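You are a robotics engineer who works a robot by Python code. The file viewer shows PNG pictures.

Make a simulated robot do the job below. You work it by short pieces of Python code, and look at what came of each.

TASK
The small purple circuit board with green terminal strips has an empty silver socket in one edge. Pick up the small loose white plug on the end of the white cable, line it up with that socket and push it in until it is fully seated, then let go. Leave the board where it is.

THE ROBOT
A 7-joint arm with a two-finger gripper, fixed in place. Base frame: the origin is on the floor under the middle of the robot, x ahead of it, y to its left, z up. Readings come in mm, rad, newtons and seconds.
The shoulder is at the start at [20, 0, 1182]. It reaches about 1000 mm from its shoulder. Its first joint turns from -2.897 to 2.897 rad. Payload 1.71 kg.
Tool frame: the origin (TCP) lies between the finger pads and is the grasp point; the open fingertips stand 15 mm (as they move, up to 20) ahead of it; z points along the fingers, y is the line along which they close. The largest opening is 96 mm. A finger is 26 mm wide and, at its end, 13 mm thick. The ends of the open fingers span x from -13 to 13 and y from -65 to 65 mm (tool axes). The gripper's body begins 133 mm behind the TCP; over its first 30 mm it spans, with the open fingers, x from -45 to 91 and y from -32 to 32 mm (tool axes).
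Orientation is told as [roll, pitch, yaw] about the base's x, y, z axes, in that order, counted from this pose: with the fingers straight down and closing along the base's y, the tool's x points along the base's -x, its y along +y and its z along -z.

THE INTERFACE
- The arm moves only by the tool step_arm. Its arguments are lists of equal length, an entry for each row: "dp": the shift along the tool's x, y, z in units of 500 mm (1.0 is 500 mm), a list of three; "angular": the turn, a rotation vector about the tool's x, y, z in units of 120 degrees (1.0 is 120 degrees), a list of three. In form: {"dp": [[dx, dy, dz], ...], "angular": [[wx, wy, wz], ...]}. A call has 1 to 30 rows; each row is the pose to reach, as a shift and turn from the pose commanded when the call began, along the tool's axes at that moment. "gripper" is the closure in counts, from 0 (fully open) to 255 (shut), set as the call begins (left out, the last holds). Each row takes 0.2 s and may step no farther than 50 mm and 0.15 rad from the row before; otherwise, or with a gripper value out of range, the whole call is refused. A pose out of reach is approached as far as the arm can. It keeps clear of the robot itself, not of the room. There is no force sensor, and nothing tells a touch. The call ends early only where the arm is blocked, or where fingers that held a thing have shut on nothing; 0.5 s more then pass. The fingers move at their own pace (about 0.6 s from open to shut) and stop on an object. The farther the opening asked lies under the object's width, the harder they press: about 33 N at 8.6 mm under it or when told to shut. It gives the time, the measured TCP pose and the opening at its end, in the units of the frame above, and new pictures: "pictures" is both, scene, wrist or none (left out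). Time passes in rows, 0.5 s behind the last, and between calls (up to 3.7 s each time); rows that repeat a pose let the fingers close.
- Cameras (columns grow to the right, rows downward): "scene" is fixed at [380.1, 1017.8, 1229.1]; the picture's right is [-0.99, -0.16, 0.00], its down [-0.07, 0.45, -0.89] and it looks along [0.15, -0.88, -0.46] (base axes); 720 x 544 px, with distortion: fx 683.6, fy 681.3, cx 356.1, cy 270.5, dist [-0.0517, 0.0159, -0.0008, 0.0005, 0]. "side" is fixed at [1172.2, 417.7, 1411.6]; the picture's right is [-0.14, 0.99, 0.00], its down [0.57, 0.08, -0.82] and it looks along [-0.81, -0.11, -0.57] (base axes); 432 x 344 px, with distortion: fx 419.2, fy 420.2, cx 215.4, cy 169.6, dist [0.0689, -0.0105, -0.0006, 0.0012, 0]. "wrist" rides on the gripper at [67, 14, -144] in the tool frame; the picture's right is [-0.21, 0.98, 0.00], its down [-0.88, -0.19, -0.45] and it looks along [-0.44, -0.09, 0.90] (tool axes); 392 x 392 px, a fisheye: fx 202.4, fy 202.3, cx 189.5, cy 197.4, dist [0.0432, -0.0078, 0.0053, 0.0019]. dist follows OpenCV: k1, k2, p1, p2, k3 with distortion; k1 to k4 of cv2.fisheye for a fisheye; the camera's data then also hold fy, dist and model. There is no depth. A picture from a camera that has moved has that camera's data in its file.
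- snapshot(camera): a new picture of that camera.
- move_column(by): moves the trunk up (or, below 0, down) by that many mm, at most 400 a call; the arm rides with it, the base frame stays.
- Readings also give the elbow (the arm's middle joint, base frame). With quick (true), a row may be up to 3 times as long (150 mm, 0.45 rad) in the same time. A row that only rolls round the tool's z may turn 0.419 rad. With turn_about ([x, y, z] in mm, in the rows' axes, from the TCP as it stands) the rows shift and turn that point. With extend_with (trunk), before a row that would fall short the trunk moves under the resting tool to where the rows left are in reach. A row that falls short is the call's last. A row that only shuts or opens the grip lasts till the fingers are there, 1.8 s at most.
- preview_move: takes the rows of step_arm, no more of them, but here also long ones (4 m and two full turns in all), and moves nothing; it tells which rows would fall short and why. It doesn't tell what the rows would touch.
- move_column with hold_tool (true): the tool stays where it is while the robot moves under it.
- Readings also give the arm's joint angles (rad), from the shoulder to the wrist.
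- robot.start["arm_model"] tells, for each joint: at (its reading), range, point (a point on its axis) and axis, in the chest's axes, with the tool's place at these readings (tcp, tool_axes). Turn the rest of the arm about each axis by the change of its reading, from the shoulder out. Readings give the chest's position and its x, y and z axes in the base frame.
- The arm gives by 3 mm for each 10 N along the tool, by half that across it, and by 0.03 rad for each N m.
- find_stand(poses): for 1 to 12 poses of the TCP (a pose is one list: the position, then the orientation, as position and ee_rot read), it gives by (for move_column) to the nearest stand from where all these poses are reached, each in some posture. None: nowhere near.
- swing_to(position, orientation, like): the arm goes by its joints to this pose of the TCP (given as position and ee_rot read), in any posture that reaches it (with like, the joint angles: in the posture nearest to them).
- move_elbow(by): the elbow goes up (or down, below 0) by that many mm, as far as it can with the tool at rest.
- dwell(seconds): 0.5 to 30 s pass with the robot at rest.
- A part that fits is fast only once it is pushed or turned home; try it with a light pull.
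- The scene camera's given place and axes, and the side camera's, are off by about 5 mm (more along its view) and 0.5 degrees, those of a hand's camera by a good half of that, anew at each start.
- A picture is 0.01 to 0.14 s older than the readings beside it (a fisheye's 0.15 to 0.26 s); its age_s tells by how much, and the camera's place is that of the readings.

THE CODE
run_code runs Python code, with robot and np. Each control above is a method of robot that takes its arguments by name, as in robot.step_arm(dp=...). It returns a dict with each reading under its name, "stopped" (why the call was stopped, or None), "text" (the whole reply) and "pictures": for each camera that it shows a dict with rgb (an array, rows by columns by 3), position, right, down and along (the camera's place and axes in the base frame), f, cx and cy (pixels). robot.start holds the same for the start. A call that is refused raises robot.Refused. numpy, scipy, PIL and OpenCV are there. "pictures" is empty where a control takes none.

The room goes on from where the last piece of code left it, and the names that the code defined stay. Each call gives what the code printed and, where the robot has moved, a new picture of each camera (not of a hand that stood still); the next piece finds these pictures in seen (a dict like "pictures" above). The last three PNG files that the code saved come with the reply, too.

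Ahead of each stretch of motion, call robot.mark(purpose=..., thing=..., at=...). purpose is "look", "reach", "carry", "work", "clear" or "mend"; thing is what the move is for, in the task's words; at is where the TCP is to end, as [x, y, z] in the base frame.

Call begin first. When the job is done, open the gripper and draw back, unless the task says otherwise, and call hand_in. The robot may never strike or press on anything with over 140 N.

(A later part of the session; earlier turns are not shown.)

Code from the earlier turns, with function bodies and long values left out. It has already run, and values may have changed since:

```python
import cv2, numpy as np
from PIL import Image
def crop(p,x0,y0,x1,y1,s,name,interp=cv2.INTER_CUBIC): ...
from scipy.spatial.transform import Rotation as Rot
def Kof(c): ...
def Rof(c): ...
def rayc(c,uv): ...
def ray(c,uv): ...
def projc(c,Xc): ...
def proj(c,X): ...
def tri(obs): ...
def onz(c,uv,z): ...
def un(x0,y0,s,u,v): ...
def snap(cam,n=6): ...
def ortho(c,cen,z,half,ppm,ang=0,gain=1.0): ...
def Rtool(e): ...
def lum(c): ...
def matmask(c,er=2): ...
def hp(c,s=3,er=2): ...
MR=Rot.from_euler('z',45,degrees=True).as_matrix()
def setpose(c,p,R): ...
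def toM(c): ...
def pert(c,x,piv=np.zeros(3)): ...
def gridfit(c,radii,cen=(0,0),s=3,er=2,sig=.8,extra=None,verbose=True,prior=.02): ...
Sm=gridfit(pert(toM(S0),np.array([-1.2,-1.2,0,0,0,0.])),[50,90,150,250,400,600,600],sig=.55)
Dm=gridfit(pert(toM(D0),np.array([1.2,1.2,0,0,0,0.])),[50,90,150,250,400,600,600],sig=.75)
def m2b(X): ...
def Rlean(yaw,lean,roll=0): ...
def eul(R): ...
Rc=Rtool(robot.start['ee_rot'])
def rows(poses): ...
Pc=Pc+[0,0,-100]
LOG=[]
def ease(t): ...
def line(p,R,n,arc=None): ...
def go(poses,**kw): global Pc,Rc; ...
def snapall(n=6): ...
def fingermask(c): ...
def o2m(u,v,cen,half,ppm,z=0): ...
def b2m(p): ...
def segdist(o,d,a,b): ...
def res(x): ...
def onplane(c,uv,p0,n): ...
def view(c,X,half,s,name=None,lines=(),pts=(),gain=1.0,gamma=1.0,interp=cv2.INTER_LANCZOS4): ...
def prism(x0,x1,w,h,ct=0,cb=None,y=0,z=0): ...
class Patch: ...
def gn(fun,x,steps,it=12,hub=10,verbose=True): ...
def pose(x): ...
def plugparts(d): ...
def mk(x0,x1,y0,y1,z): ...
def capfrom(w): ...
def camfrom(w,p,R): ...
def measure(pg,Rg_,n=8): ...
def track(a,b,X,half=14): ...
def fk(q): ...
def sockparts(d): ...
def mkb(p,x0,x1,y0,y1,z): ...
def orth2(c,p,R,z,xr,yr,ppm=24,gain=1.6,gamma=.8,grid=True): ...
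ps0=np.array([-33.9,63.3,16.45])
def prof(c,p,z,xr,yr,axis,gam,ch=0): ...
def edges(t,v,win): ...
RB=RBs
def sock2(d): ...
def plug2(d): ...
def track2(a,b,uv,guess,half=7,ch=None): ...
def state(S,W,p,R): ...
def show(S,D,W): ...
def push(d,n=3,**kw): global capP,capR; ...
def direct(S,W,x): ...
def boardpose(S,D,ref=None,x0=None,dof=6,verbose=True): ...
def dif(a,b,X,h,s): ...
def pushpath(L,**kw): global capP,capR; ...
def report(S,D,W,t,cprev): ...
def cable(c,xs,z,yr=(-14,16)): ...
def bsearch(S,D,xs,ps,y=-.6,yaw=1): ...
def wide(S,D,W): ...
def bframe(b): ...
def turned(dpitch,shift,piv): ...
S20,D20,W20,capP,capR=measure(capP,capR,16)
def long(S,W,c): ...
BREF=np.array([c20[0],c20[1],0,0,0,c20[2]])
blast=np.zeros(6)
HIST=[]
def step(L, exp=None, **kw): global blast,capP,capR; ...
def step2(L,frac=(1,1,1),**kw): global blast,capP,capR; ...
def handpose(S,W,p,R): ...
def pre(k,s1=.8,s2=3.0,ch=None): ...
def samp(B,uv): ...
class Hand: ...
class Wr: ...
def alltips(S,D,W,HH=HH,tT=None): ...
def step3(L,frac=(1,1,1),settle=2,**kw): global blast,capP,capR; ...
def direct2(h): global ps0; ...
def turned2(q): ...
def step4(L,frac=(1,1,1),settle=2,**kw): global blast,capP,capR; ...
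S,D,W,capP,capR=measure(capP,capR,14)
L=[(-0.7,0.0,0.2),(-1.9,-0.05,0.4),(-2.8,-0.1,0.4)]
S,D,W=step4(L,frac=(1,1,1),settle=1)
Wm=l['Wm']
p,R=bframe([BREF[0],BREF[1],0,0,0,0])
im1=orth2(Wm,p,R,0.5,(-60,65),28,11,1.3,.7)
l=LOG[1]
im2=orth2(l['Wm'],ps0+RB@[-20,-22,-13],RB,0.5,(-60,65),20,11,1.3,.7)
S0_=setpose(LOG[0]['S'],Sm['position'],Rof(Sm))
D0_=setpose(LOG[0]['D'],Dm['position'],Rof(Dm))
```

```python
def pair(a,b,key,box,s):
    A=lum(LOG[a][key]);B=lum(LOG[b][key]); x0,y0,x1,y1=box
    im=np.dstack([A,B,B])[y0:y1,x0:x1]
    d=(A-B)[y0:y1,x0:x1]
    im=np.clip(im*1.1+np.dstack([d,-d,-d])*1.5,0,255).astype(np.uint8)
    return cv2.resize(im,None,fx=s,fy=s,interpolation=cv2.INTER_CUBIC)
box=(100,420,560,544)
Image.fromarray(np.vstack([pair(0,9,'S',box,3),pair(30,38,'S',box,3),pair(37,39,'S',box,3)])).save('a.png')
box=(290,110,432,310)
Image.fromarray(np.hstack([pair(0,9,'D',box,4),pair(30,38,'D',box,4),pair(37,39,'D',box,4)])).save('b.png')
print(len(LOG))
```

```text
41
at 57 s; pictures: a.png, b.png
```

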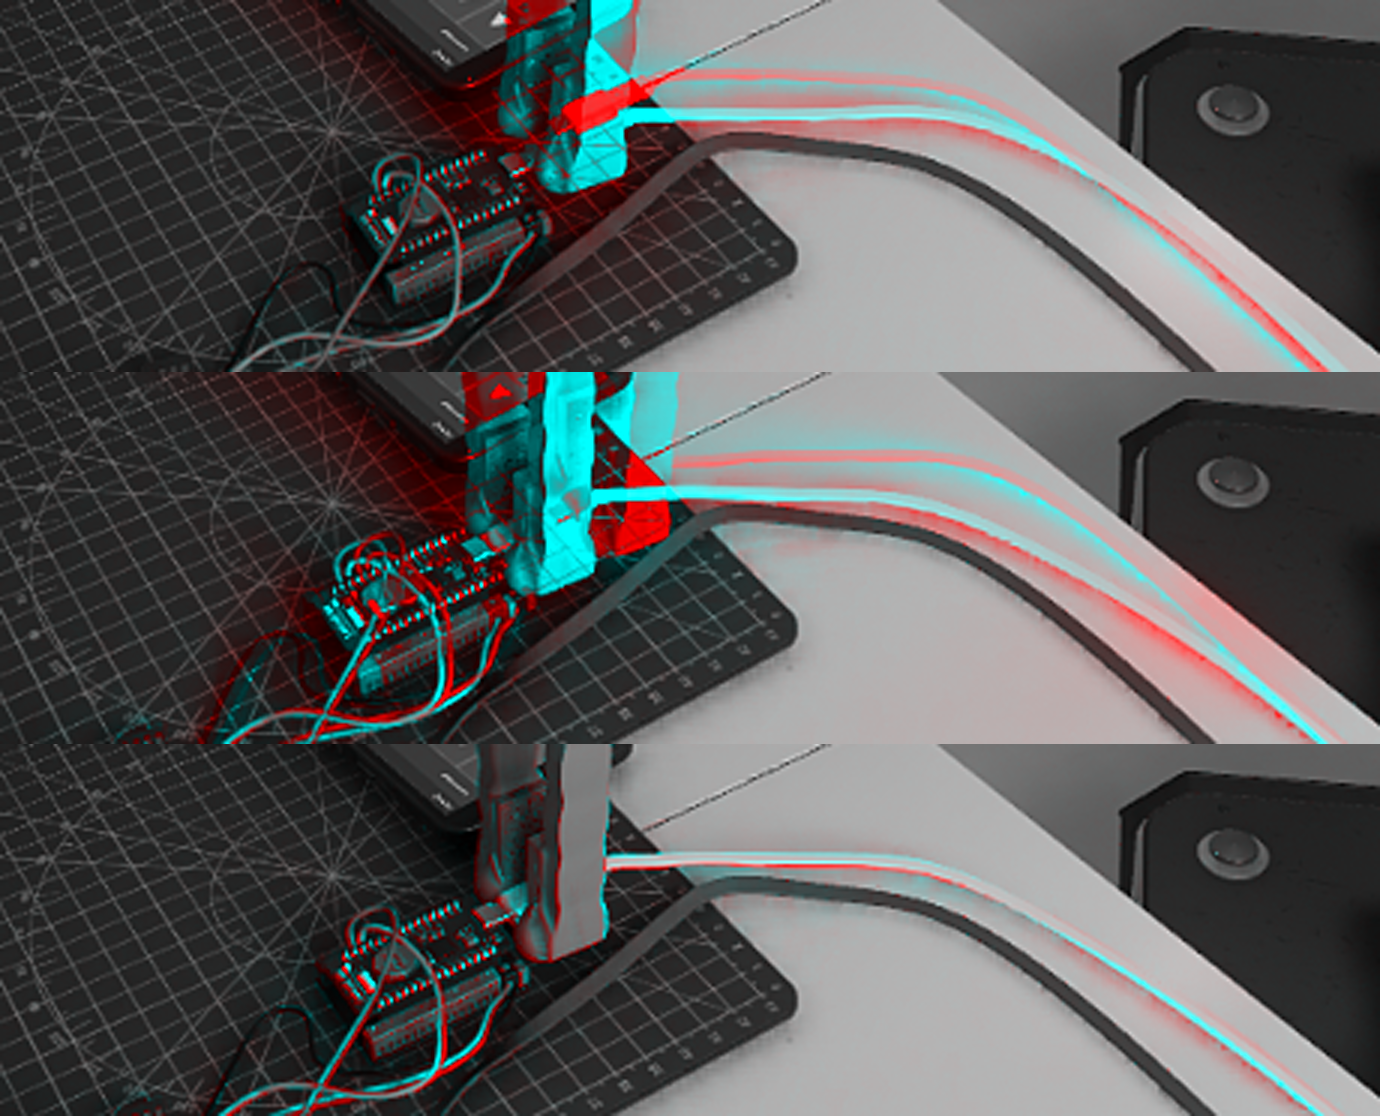

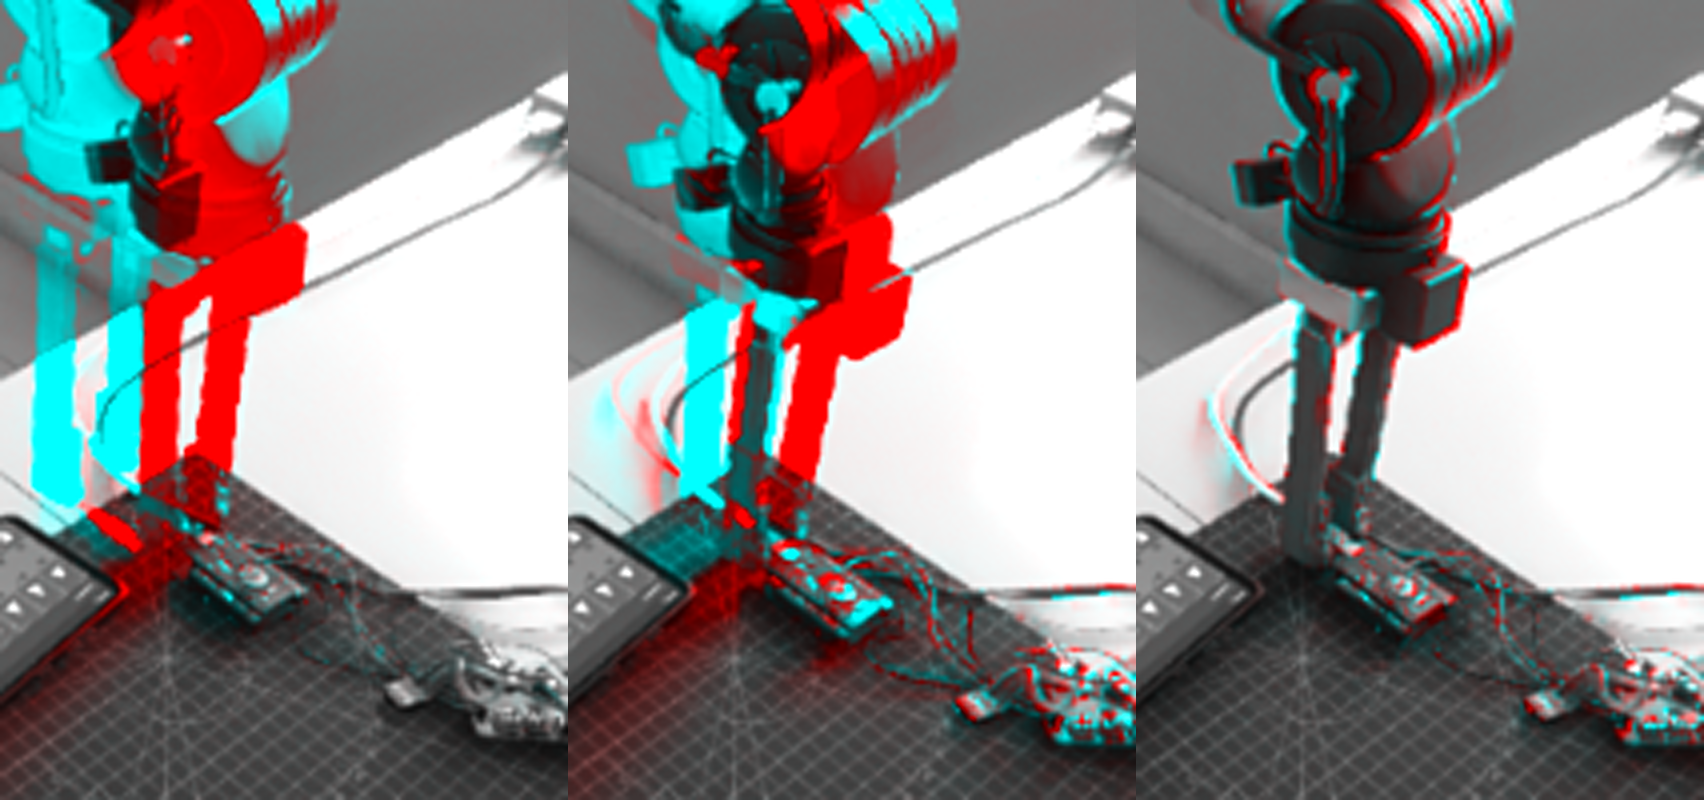

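```python
W1_=LOG[1]['Wm']; S1_=LOG[1]['S']; D1_=LOG[1]['D']
print(W1_['position'],S1_['position'],D1_['position'])
S1_=setpose(S1_,Sm['position'],Rof(Sm)); D1_=setpose(D1_,Dm['position'],Rof(Dm))
def orthg(c,p,R,z,xr,yr,ppm,gain):
    im=orth2(c,p,R,z,xr,yr,ppm,gain,.7,grid=False)
    for x in range(int(np.ceil(xr[0]/5))*5,int(xr[1]),5):
        for y in range(-int(yr//5)*5,int(yr)+1,5):
            cv2.circle(im,(int((x-xr[0])*ppm),int((yr-y)*ppm)),2 if (x%10==0 and y%10==0) else 1,(255,255,0) if (x and y) else (255,0,0),-1)
    return im
ims=[orthg(c,ps0,RB,-1.2,(-10,70),28,10,g) for c,g in((S0_,1.6),(D0_,1.3),(W1_,1.4))]
l=LOG[30]; 
b30=boardpose(l['S'],l['D'],x0=np.array([3,-2,3.]),dof=3); p,R=bframe([b30[0],b30[1],0,0,0,b30[2]])
ims.append(orthg(l['Wm'],p,R,-1.2,(-10,70),28,10,1.4))
Image.fromarray(np.vstack([np.hstack(ims[:2]),np.hstack(ims[2:])])).save('a.png')
for c in (S0_,D0_,W1_): print(RB.T@(c['position']-ps0))
print(R.T@(l['Wm']['position']-p))
```

```text
[-154.3    57.8   157.07] [170.22 480.88 448.2 ] [ 308.81 -504.18  627.63]
board 3 [ 5.8  -1.83  3.51] cost 1.712
[178.62 429.11 431.75]
[ 376.24 -545.82  611.18]
[-119.85  -12.74  140.62]
[-111.87   16.54  142.96]
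at 57 s; pictures: a.png
```

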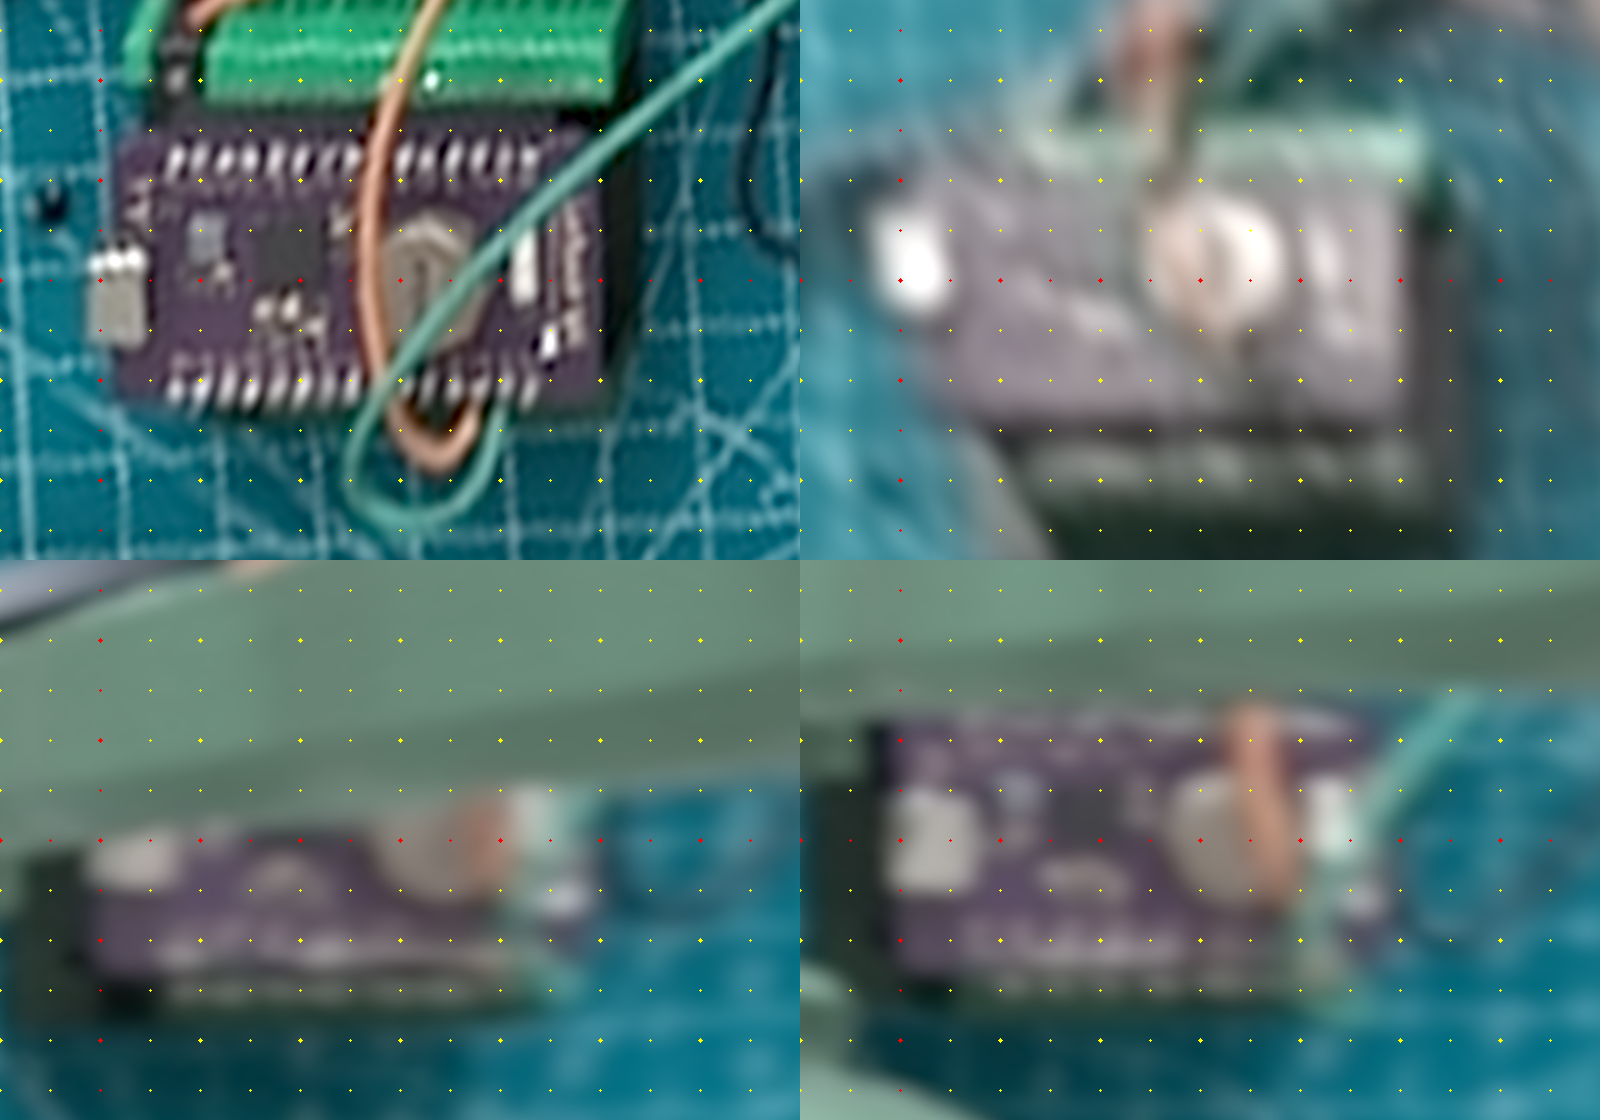

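```python
L=[(0.7,0.1,-0.3),(1.6,0.3,-0.5),(2.2,0.4,-0.5)]
robot.mark(purpose="work",thing="small white plug, pushed into the silver socket",at=[float(v) for v in turned2(L[-1])[0]])
S,D,W=step4(L,frac=(.8,1,1),settle=1)
wide(S,D,W)
```

```text
time: 58.3
position: [523.2, 568.4, 811.8]
ee_rot: [-0.002, -0.065, 0.765]
finger_gap: 10.9
joint angles: [-0.829, 1.312, 0.147, 0.592, -0.178, 1.169, 0.159]
elbow: [287.1, 298.4, 1149.9]
joints allow a turn about the tool's z of: [2.967, -3.142]
trunk travel left (down, up): [-162.0, 224.0]
chest position: [17.8, -0.3, 1081.0]
chest axes: [[0.9999, 0.0, -0.0167], [0.0, 1.0, 0.0], [0.0167, 0.0, 0.9999]]
cmd [524.96 567.64 808.88] [ 0.   -0.07  0.77] stopped None
cc 0.811 cap [-43.38  61.91  13.61] exp [-43.27  61.6   13.85] rpy [-0.14 -3.71 -0.91] cam [-115.91   77.38  161.29]
tip wrist [ 9.68 -1.54 -1.41] fixed [ 9.51 -2.16 -1.95] fused [ 9.54 -1.56 -1.12] 
board6 [ 6.45 -1.92  0.16 -0.08  0.66  1.23] board3 [ 6.51 -2.02  1.72] 
DEPTH 3.40  y_rel 0.46  z -1.12 grip [ 0.17 -0.58] chest [17.8, -0.3, 1081.0]
at 58 s; pictures: scene, wrist, side, b.png, c.png
```

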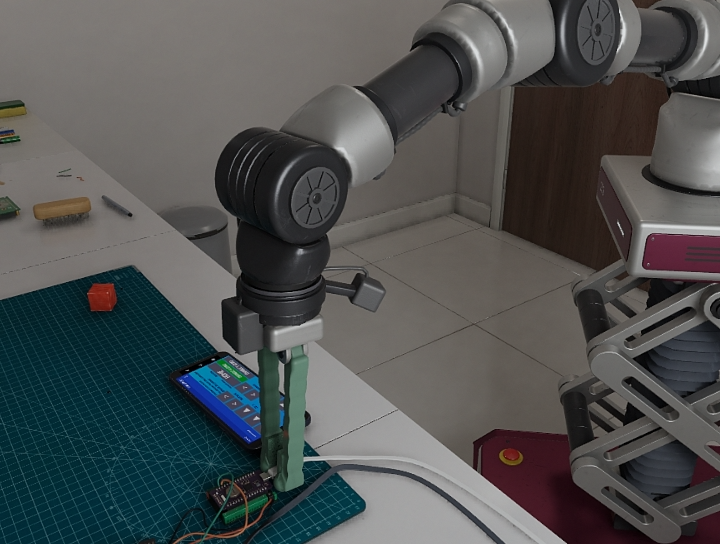

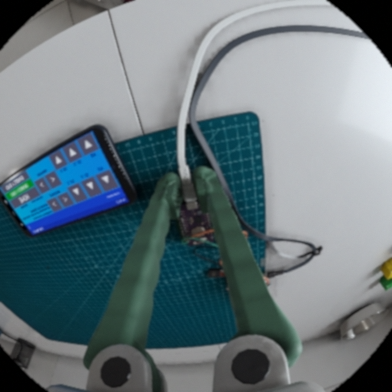

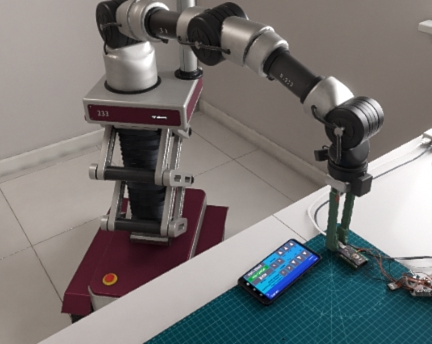

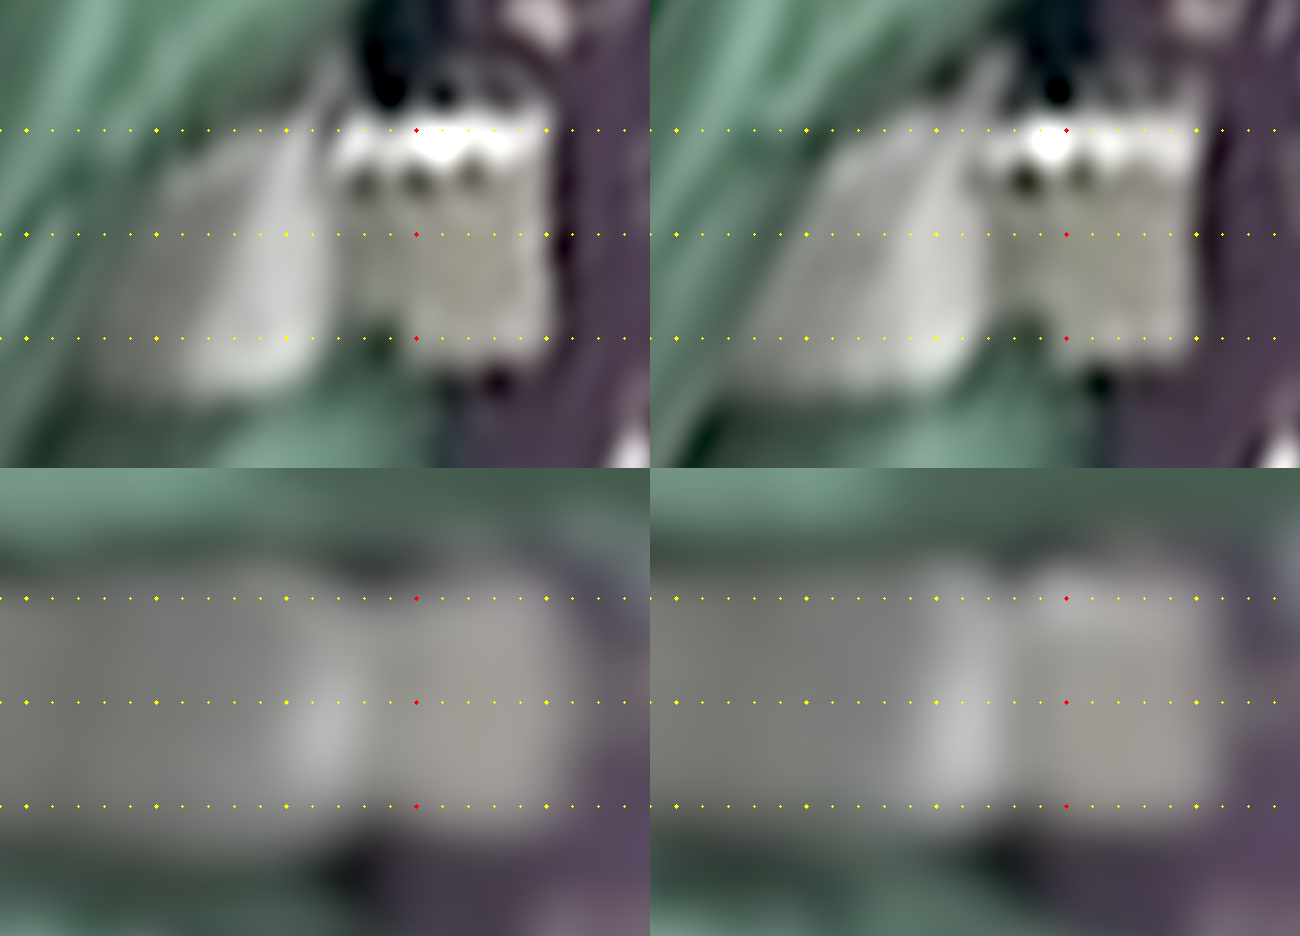

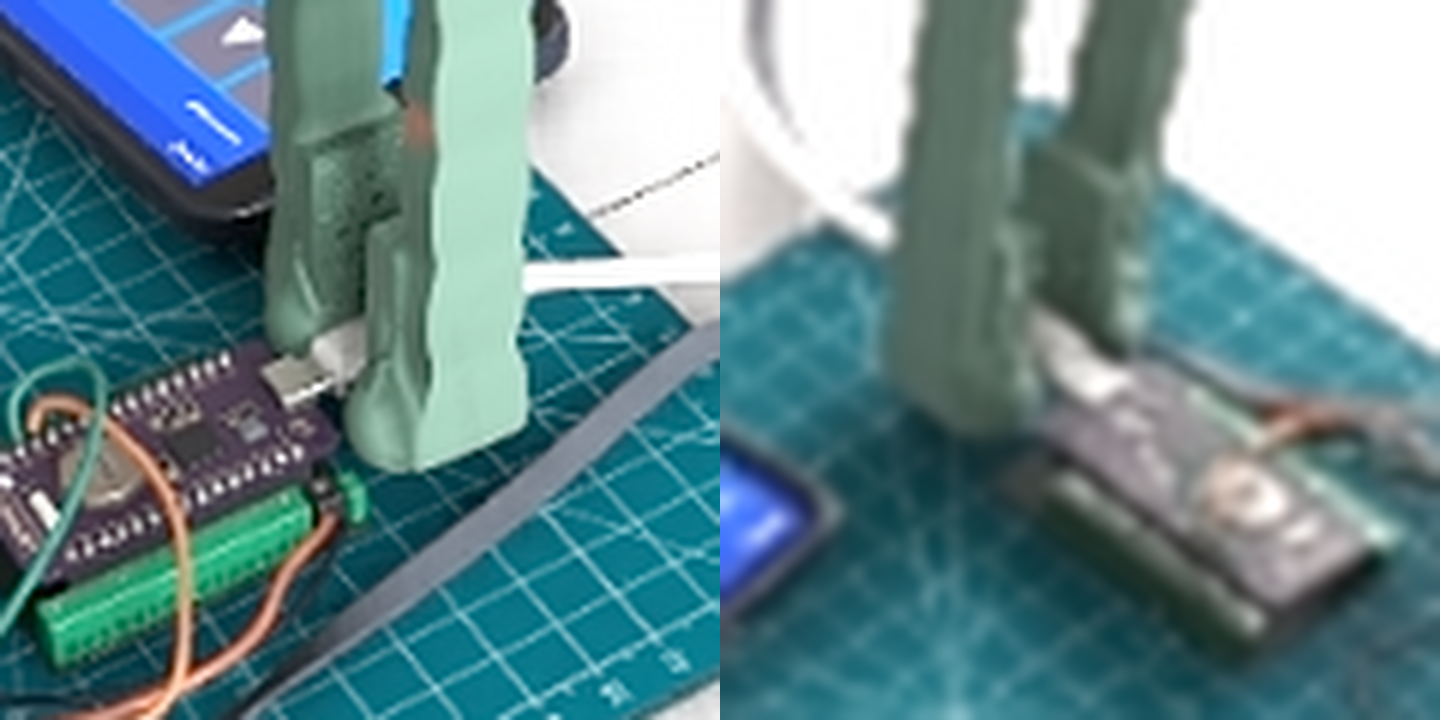

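```python
C=HIST[-1]['C']; pB,RBn=bframe([C[0],C[1],0,0,0,C[2]])
# offset between commanded TCP (mat frame) and true TCP
offs=[ (l['cap']-l['capR'][:,2]*13)-b2m(l['Pc']) for l in LOG[20:] if 'cap' in l]
OFF=np.median(offs,0); print(OFF,np.std(offs,0),offs[-3:])
def Rpinch(psi,lean,RBn=RBn,tilt=0):
    d=RBn@np.array([np.cos(np.radians(psi)),np.sin(np.radians(psi)),0]); l=np.cross([0,0,1.],d)
    R=np.c_[l,d,[0,0,-1.]]
    return Rot.from_rotvec(d*np.radians(tilt)).as_matrix()@Rot.from_rotvec(-l*np.radians(lean)).as_matrix()@R
def cmdfor(Nmat,Rm,Nt): return m2b(Nmat-Rm@np.array(Nt)-OFF),MR@Rm
R=Rpinch(14,4); print(R,np.linalg.det(R))
for dx in (0,-6):
  for lean in (1,2,3,4,5,6):
    p,Rb=cmdfor(pB+RBn@[-27.5+dx,-11.1,-2],Rpinch(14,lean),[5.4,-46,10])
    print(dx,lean,p,robot.preview_move(**rows([(p,Rb)]))['text'][:200].replace('\n',' | '))
```

```text
[ 3.51  6.11 -1.63] [0.84 0.3  1.07] [array([ 1.75,  6.48, -1.98]), array([ 1.82,  5.87, -2.01]), array([ 1.33,  6.32, -2.3 ])]
[[-0.21  0.97  0.07]
 [ 0.98  0.21  0.01]
 [-0.    0.07 -1.  ]] 1.0
0 1 [552.72 585.98 806.88] would fall short: row 1 (row 1: the arm is stretched; short by 29.0 mm and 1.134 rad; no clear posture reaches the last pose from here; it does with the tool turned by [0.436, -0.279, 0.0] rad about t
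0 2 [552.61 585.82 807.68] would fall short: row 1 (row 1: the arm is stretched; short by 29.0 mm and 1.1 rad; no clear posture reaches the last pose from here; it does with the tool turned by [0.436, -0.279, 0.0] rad about the
0 3 [552.5  585.64 808.48] would fall short: row 1 (row 1: the arm is stretched; short by 28.0 mm and 1.047 rad; no clear posture reaches the last pose from here; it does with the tool turned by [0.436, -0.279, 0.0] rad about t
0 4 [552.38 585.45 809.27] would fall short: row 1 (row 1: the arm is stretched; short by 27.0 mm and 1.047 rad; no clear posture reaches the last pose from here; it does with the tool turned by [0.436, -0.279, 0.0] rad about t
0 5 [552.25 585.25 810.05] would fall short: row 1 (row 1: the arm is stretched; short by 26.0 mm and 0.995 rad; no clear posture reaches the last pose from here; it does with the tool turned by [0.436, -0.279, 0.0] rad about t
0 6 [552.11 585.04 810.84] would fall short: row 1 (row 1: the arm is stretched; short by 23.0 mm and 0.908 rad; no clear posture reaches the last pose from here; it does with the tool turned by [0.436, -0.279, 0.0] rad about t
-6 1 [548.35 581.87 806.88] would fall short: row 1 (row 1: the arm is stretched; short by 24.0 mm and 1.03 rad; no clear posture reaches the last pose from here; it does with the tool turned by [0.436, -0.279, 0.0] rad about th
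-6 2 [548.24 581.7  807.68] would fall short: row 1 (row 1: the arm is stretched; short by 23.0 mm and 1.047 rad; no clear posture reaches the last pose from here; it does with the tool turned by [0.436, -0.279, 0.0] rad about t
-6 3 [548.13 581.53 808.48] would fall short: row 1 (row 1: the arm is stretched; short by 22.0 mm and 0.995 rad; no clear posture reaches the last pose from here; it does with the tool turned by [0.436, -0.279, 0.0] rad about t
-6 4 [548.01 581.34 809.27] would fall short: row 1 (row 1: the arm is stretched; short by 21.0 mm and 0.942 rad; no clear posture reaches the last pose from here; it does with the tool turned by [0.436, -0.279, 0.0] rad about t
-6 5 [547.88 581.14 810.05] would fall short: row 1 (row 1: the arm is stretched; short by 18.0 mm and 0.855 rad; no clear posture reaches the last pose from here; it does with the tool turned by [0.436, -0.279, 0.0] rad about t
-6 6 [547.74 580.93 810.84] would fall short: row 1 (row 1: the arm is stretched; short by 17.0 mm and 0.75 rad; no clear posture reaches the last pose from here; it does with the tool turned by [0.227, -0.14, 0.0] rad about the
at 58 s; pictures: scene, wrist, side
```

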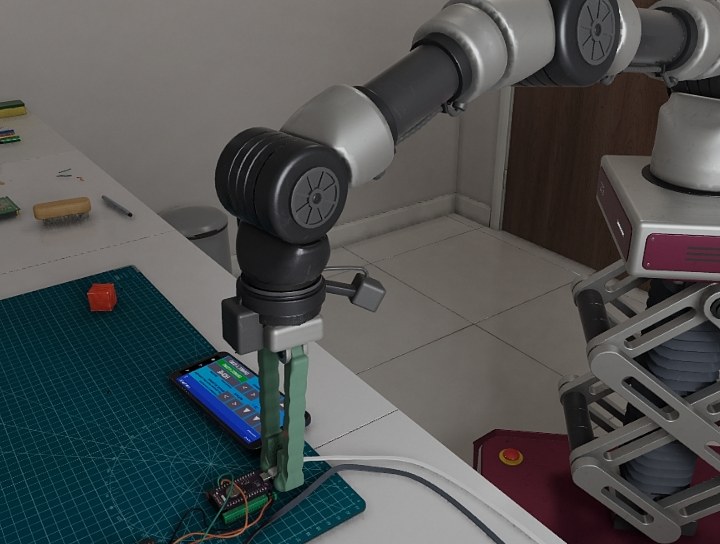

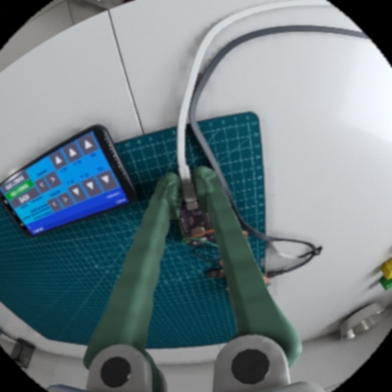

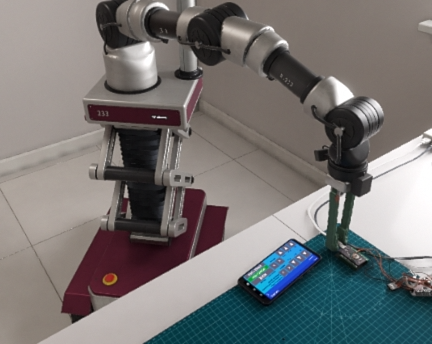

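```python
def reach(p,Rb):
    r=robot.find_stand(poses=[[float(v) for v in np.r_[p,eul(Rb)]]]); return r.get('by'),r['text'][:100]
for name,N,psi,Nt in (('edge',[-25,-11.1,-2],14,[5.4,-43,10]),('edge-6',[-31,-11.1,-2],14,[5.4,-43,10]),('top',[-23.5,-11.1,0],22,[5.4,-22,12.5])):
    for lean in (3,4,5,6,7,8,9,10,11,12):
        p,Rb=cmdfor(pB+RBn@N,Rpinch(psi,lean),Nt)
        t=robot.preview_move(**rows([(Pc+[-10,-10,0],Rb),(p,Rb)]))['text'][:90]
        print(name,lean,p,t)
        if t.startswith('every'): break
```

```text
edge 3 [552.7  584.83 808.32] would fall short: row 2 (row 2: the arm is stretched; short by 31.0 mm and 0.0 rad; no cle
edge 4 [552.58 584.65 809.06] would fall short: row 2 (row 2: the arm is stretched; short by 25.0 mm and 0.0 rad; no cle
edge 5 [552.45 584.45 809.79] would fall short: row 2 (row 2: the arm is stretched; short by 21.0 mm and 0.0 rad; no cle
edge 6 [552.32 584.25 810.52] would fall short: row 2 (row 2: the arm is stretched; short by 16.0 mm and 0.0 rad; no cle
edge 7 [552.18 584.03 811.25] would fall short: row 2 (row 2: the arm is stretched; short by 12.0 mm and 0.0 rad; no cle
edge 8 [552.03 583.8  811.97] would fall short: row 2 (row 2: the arm is stretched; short by 7.0 mm and 0.0 rad; no clea
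edge 9 [551.88 583.56 812.69] every row is in reach
edge-6 3 [548.33 580.72 808.32] would fall short: row 2 (row 2: the arm is stretched; short by 25.0 mm and 0.0 rad; no cle
edge-6 4 [548.21 580.54 809.06] would fall short: row 2 (row 2: the arm is stretched; short by 20.0 mm and 0.0 rad; no cle
edge-6 5 [548.08 580.34 809.79] would fall short: row 2 (row 2: the arm is stretched; short by 15.0 mm and 0.0 rad; no cle
edge-6 6 [547.95 580.13 810.52] would fall short: row 2 (row 2: the arm is stretched; short by 10.0 mm and 0.0 rad; no cle
edge-6 7 [547.81 579.92 811.25] would fall short: row 2 (row 2: the arm is stretched; short by 6.0 mm and 0.0 rad; no clea
edge-6 8 [547.66 579.69 811.97] every row is in reach
top 3 [540.13 570.2  811.72] would fall short: row 2 (row 2: the arm is stretched; short by 11.0 mm and 0.0 rad; no cle
top 4 [540.03 569.98 812.09] would fall short: row 2 (row 2: the arm is stretched; short by 7.0 mm and 0.0 rad; no clea
top 5 [539.93 569.76 812.45] every row is in reach
at 58 s; pictures: scene, wrist, side
```

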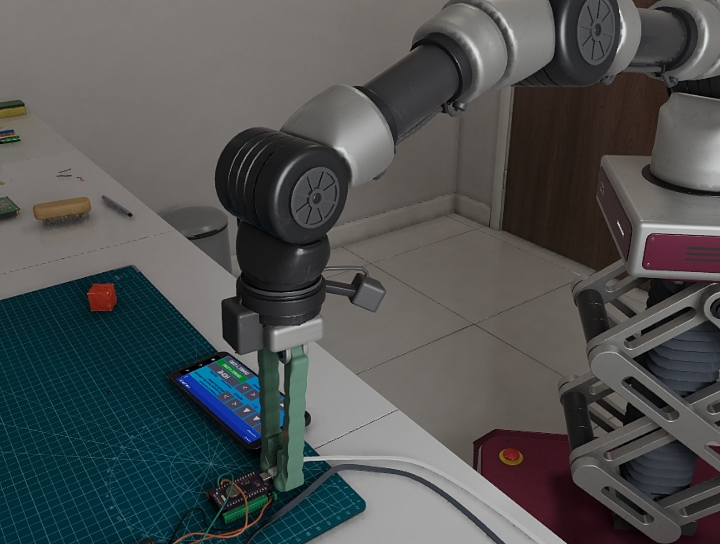

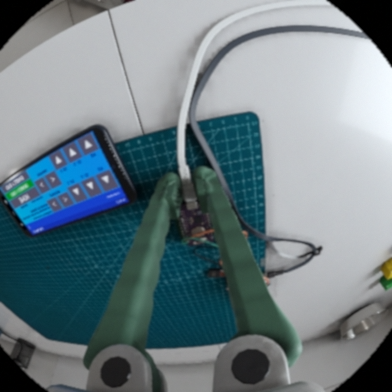

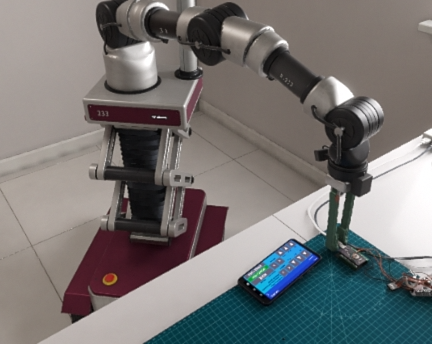

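```python
S41,D41,W41=S,D,W
p1=Pc+np.array([0,0,34.])
poses=[(Pc.copy(),Rc.copy())]*2+line(p1,Rc.copy(),5)
robot.mark(purpose="clear",thing="small white plug",at=[float(v) for v in p1])
r=go(poses+[poses[-1]],gripper=206)
S,D,W,capP,capR=measure(capP+[0,0,34],capR,14)
b=boardpose(S,D,ref=(S20,D20),x0=blast); print(b+BREF)
wide(S,D,W)
p,R=bframe([*(b+BREF)[:2],0,0,0,(b+BREF)[5]])
Image.fromarray(np.vstack([orth2(k,p,R,0.5,(-45,25),13,20,g,.7) for k,g in((S,1.2),(W,1.2))])).save('a.png')
```

```text
time: 60.7
position: [523.7, 567.8, 847.1]
ee_rot: [0.004, -0.069, 0.765]
finger_gap: 18.4
joint angles: [-0.824, 1.26, 0.152, 0.602, -0.169, 1.208, 0.154]
elbow: [283.3, 293.7, 1170.0]
joints allow a turn about the tool's z of: [2.967, -3.142]
trunk travel left (down, up): [-162.0, 224.0]
chest position: [17.9, -0.2, 1081.0]
chest axes: [[0.9999, 0.0, -0.0167], [0.0, 1.0, -0.0001], [0.0167, 0.0001, 0.9999]]
cmd [524.96 567.64 842.88] [ 0.   -0.07  0.77] stopped None
cc 0.788 cap [-43.5   62.18  48.7 ] exp [-43.36  62.02  47.62] rpy [ 0.39 -3.92 -0.93] cam [-116.61   76.27  196.24]
board 6 [ 5.4  -2.26  0.28 -0.14  0.91  1.96] cost 1.829
[ 6.48 -1.88  0.28 -0.14  0.91  1.14]
at 61 s; pictures: scene, wrist, side, c.png, a.png
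```

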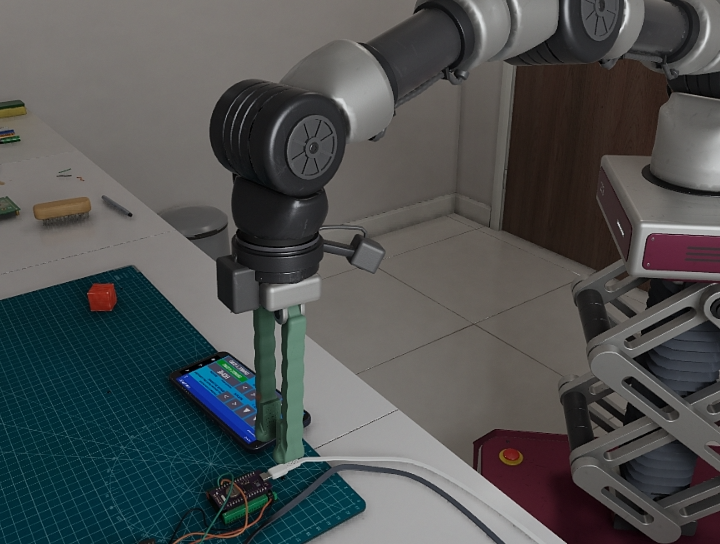

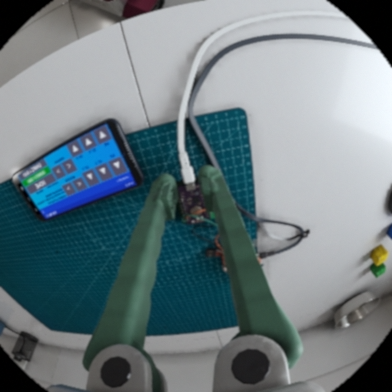

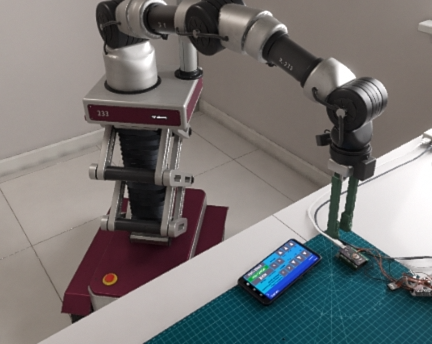

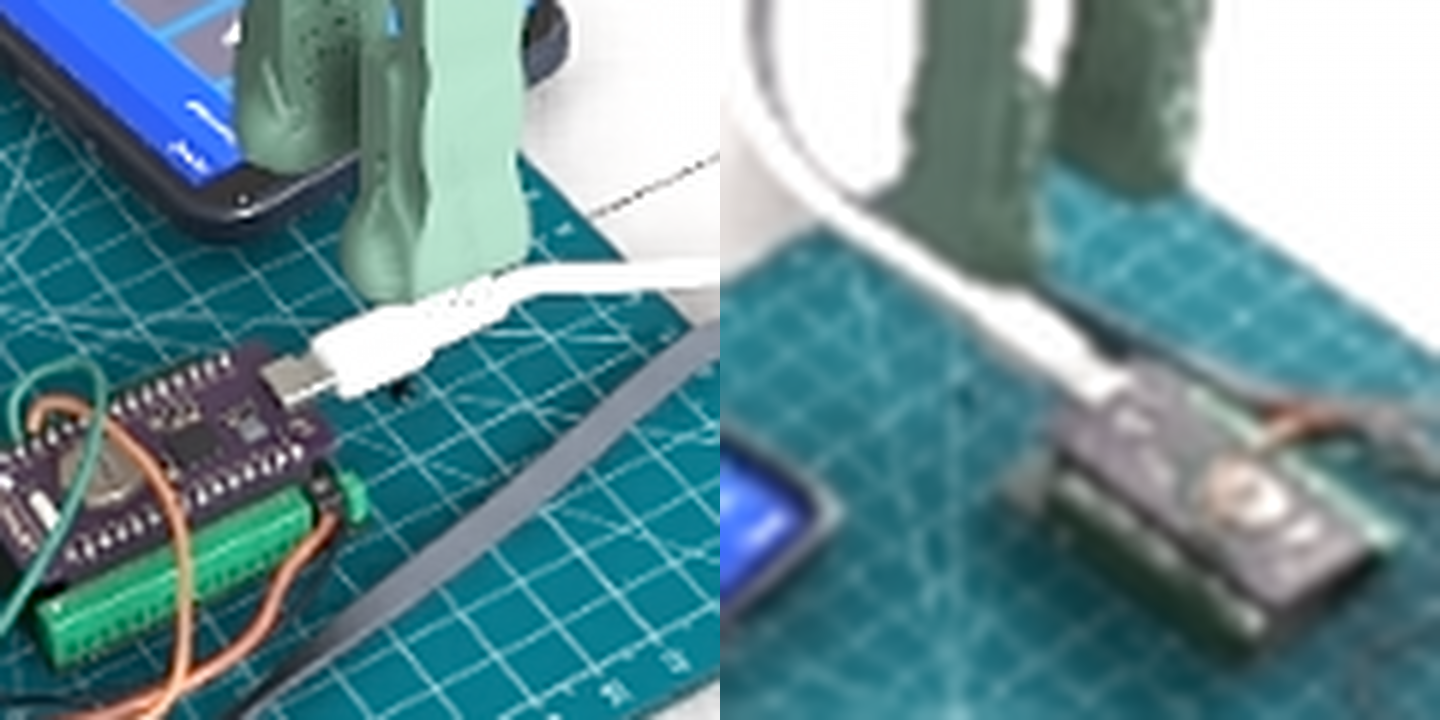

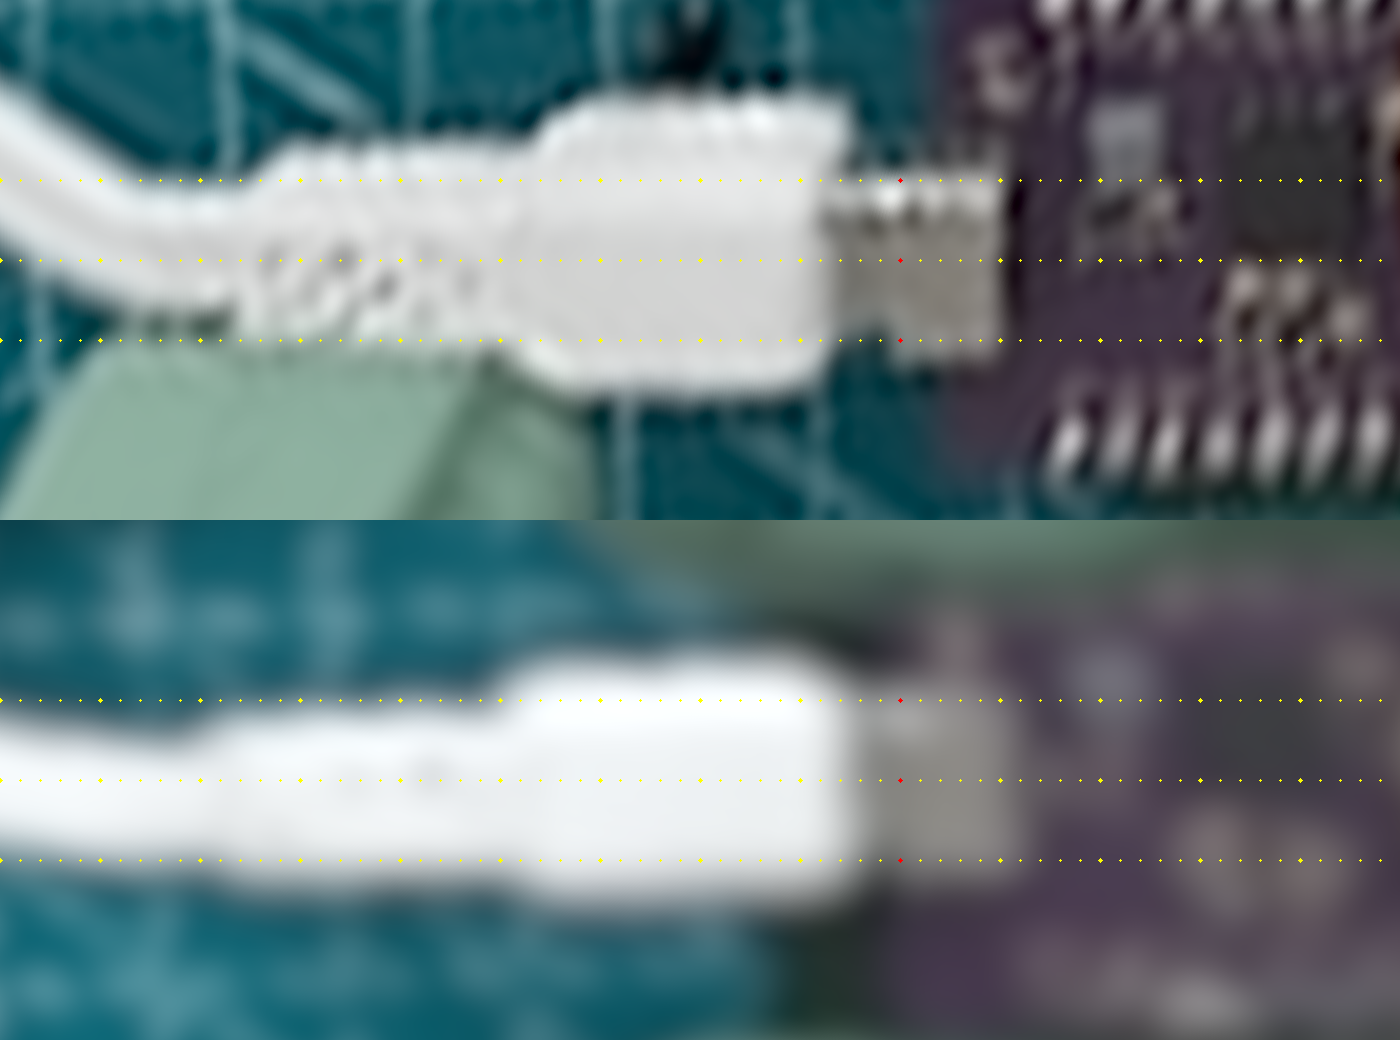

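```python
S42,D42,W42=S,D,W
c=boardpose(S,D,ref=(S20,D20),x0=b[[0,1,5]],dof=3); C=c+BREF[[0,1,5]]; print(C)
C42=np.array([6.5,-2.0,1.5]); pB,RBn=bframe([C42[0],C42[1],0,0,0,C42[2]])
Rm=Rpinch(10,9,RBn)
p2,R2=cmdfor(pB+RBn@[-26.5,-14.5,14],Rm,[5.4,-22,13])
n=15; ps=line(p2,R2,n)
poses=[]
for k,(p,R) in enumerate(ps):
    s=ease(np.clip(((k+1)/n-.55)/.45,0,1)); p=p.copy(); p[2]=Pc[2]+(p2[2]-Pc[2])*s; poses.append((p,R))
print(p2,eul(R2),max(np.linalg.norm(Rot.from_matrix(a[1].T@b_[1]).as_rotvec()) for a,b_ in zip(poses,poses[1:])))
t=robot.preview_move(**rows(poses))['text']; print(t)
if t.startswith('every'):
    robot.mark(purpose="reach",thing="small white plug and purple circuit board, to press the plug home",at=[float(v) for v in p2])
    r=go(poses+[poses[-1]],gripper=178)
    S,D,W,capP,capR=measure(b2m(Pc)+OFF+Rm[:,2]*13,Rm,14)
    wide(S,D,W)
    Image.fromarray(np.clip(W['f32'],0,255).astype(np.uint8)).resize((1176,1176),Image.LANCZOS).save('b.png')
```

```text
board 3 [ 5.47 -2.43  2.64] cost 1.876
[ 6.55 -2.05  1.82]
[542.49 561.1  828.36] [ 0.16  0.   -0.64] 0.14129094540484835
every row is in reach
time: 64.0
position: [540.6, 560.2, 831.0]
ee_rot: [0.156, -0.002, -0.645]
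finger_gap: 28.6
joint angles: [-0.855, 1.196, -0.052, 0.792, 0.059, 0.99, 1.456]
elbow: [276.9, 294.2, 1196.6]
joints allow a turn about the tool's z of: [1.745, -4.712]
trunk travel left (down, up): [-162.0, 224.0]
chest position: [17.9, 0.0, 1081.0]
chest axes: [[0.9999, 0.0, -0.0167], [0.0, 1.0, -0.0002], [0.0167, 0.0003, 0.9999]]
cmd [542.49 561.1  828.36] [ 0.16  0.   -0.64] stopped None
cc 0.774 cap [-34.16  44.87  34.28] exp [-32.24  45.02  33.89] rpy [  9.13  -0.1  -81.17] cam [-54.13 105.85 186.57]
at 64 s; pictures: scene, wrist, side, c.png, b.png
```

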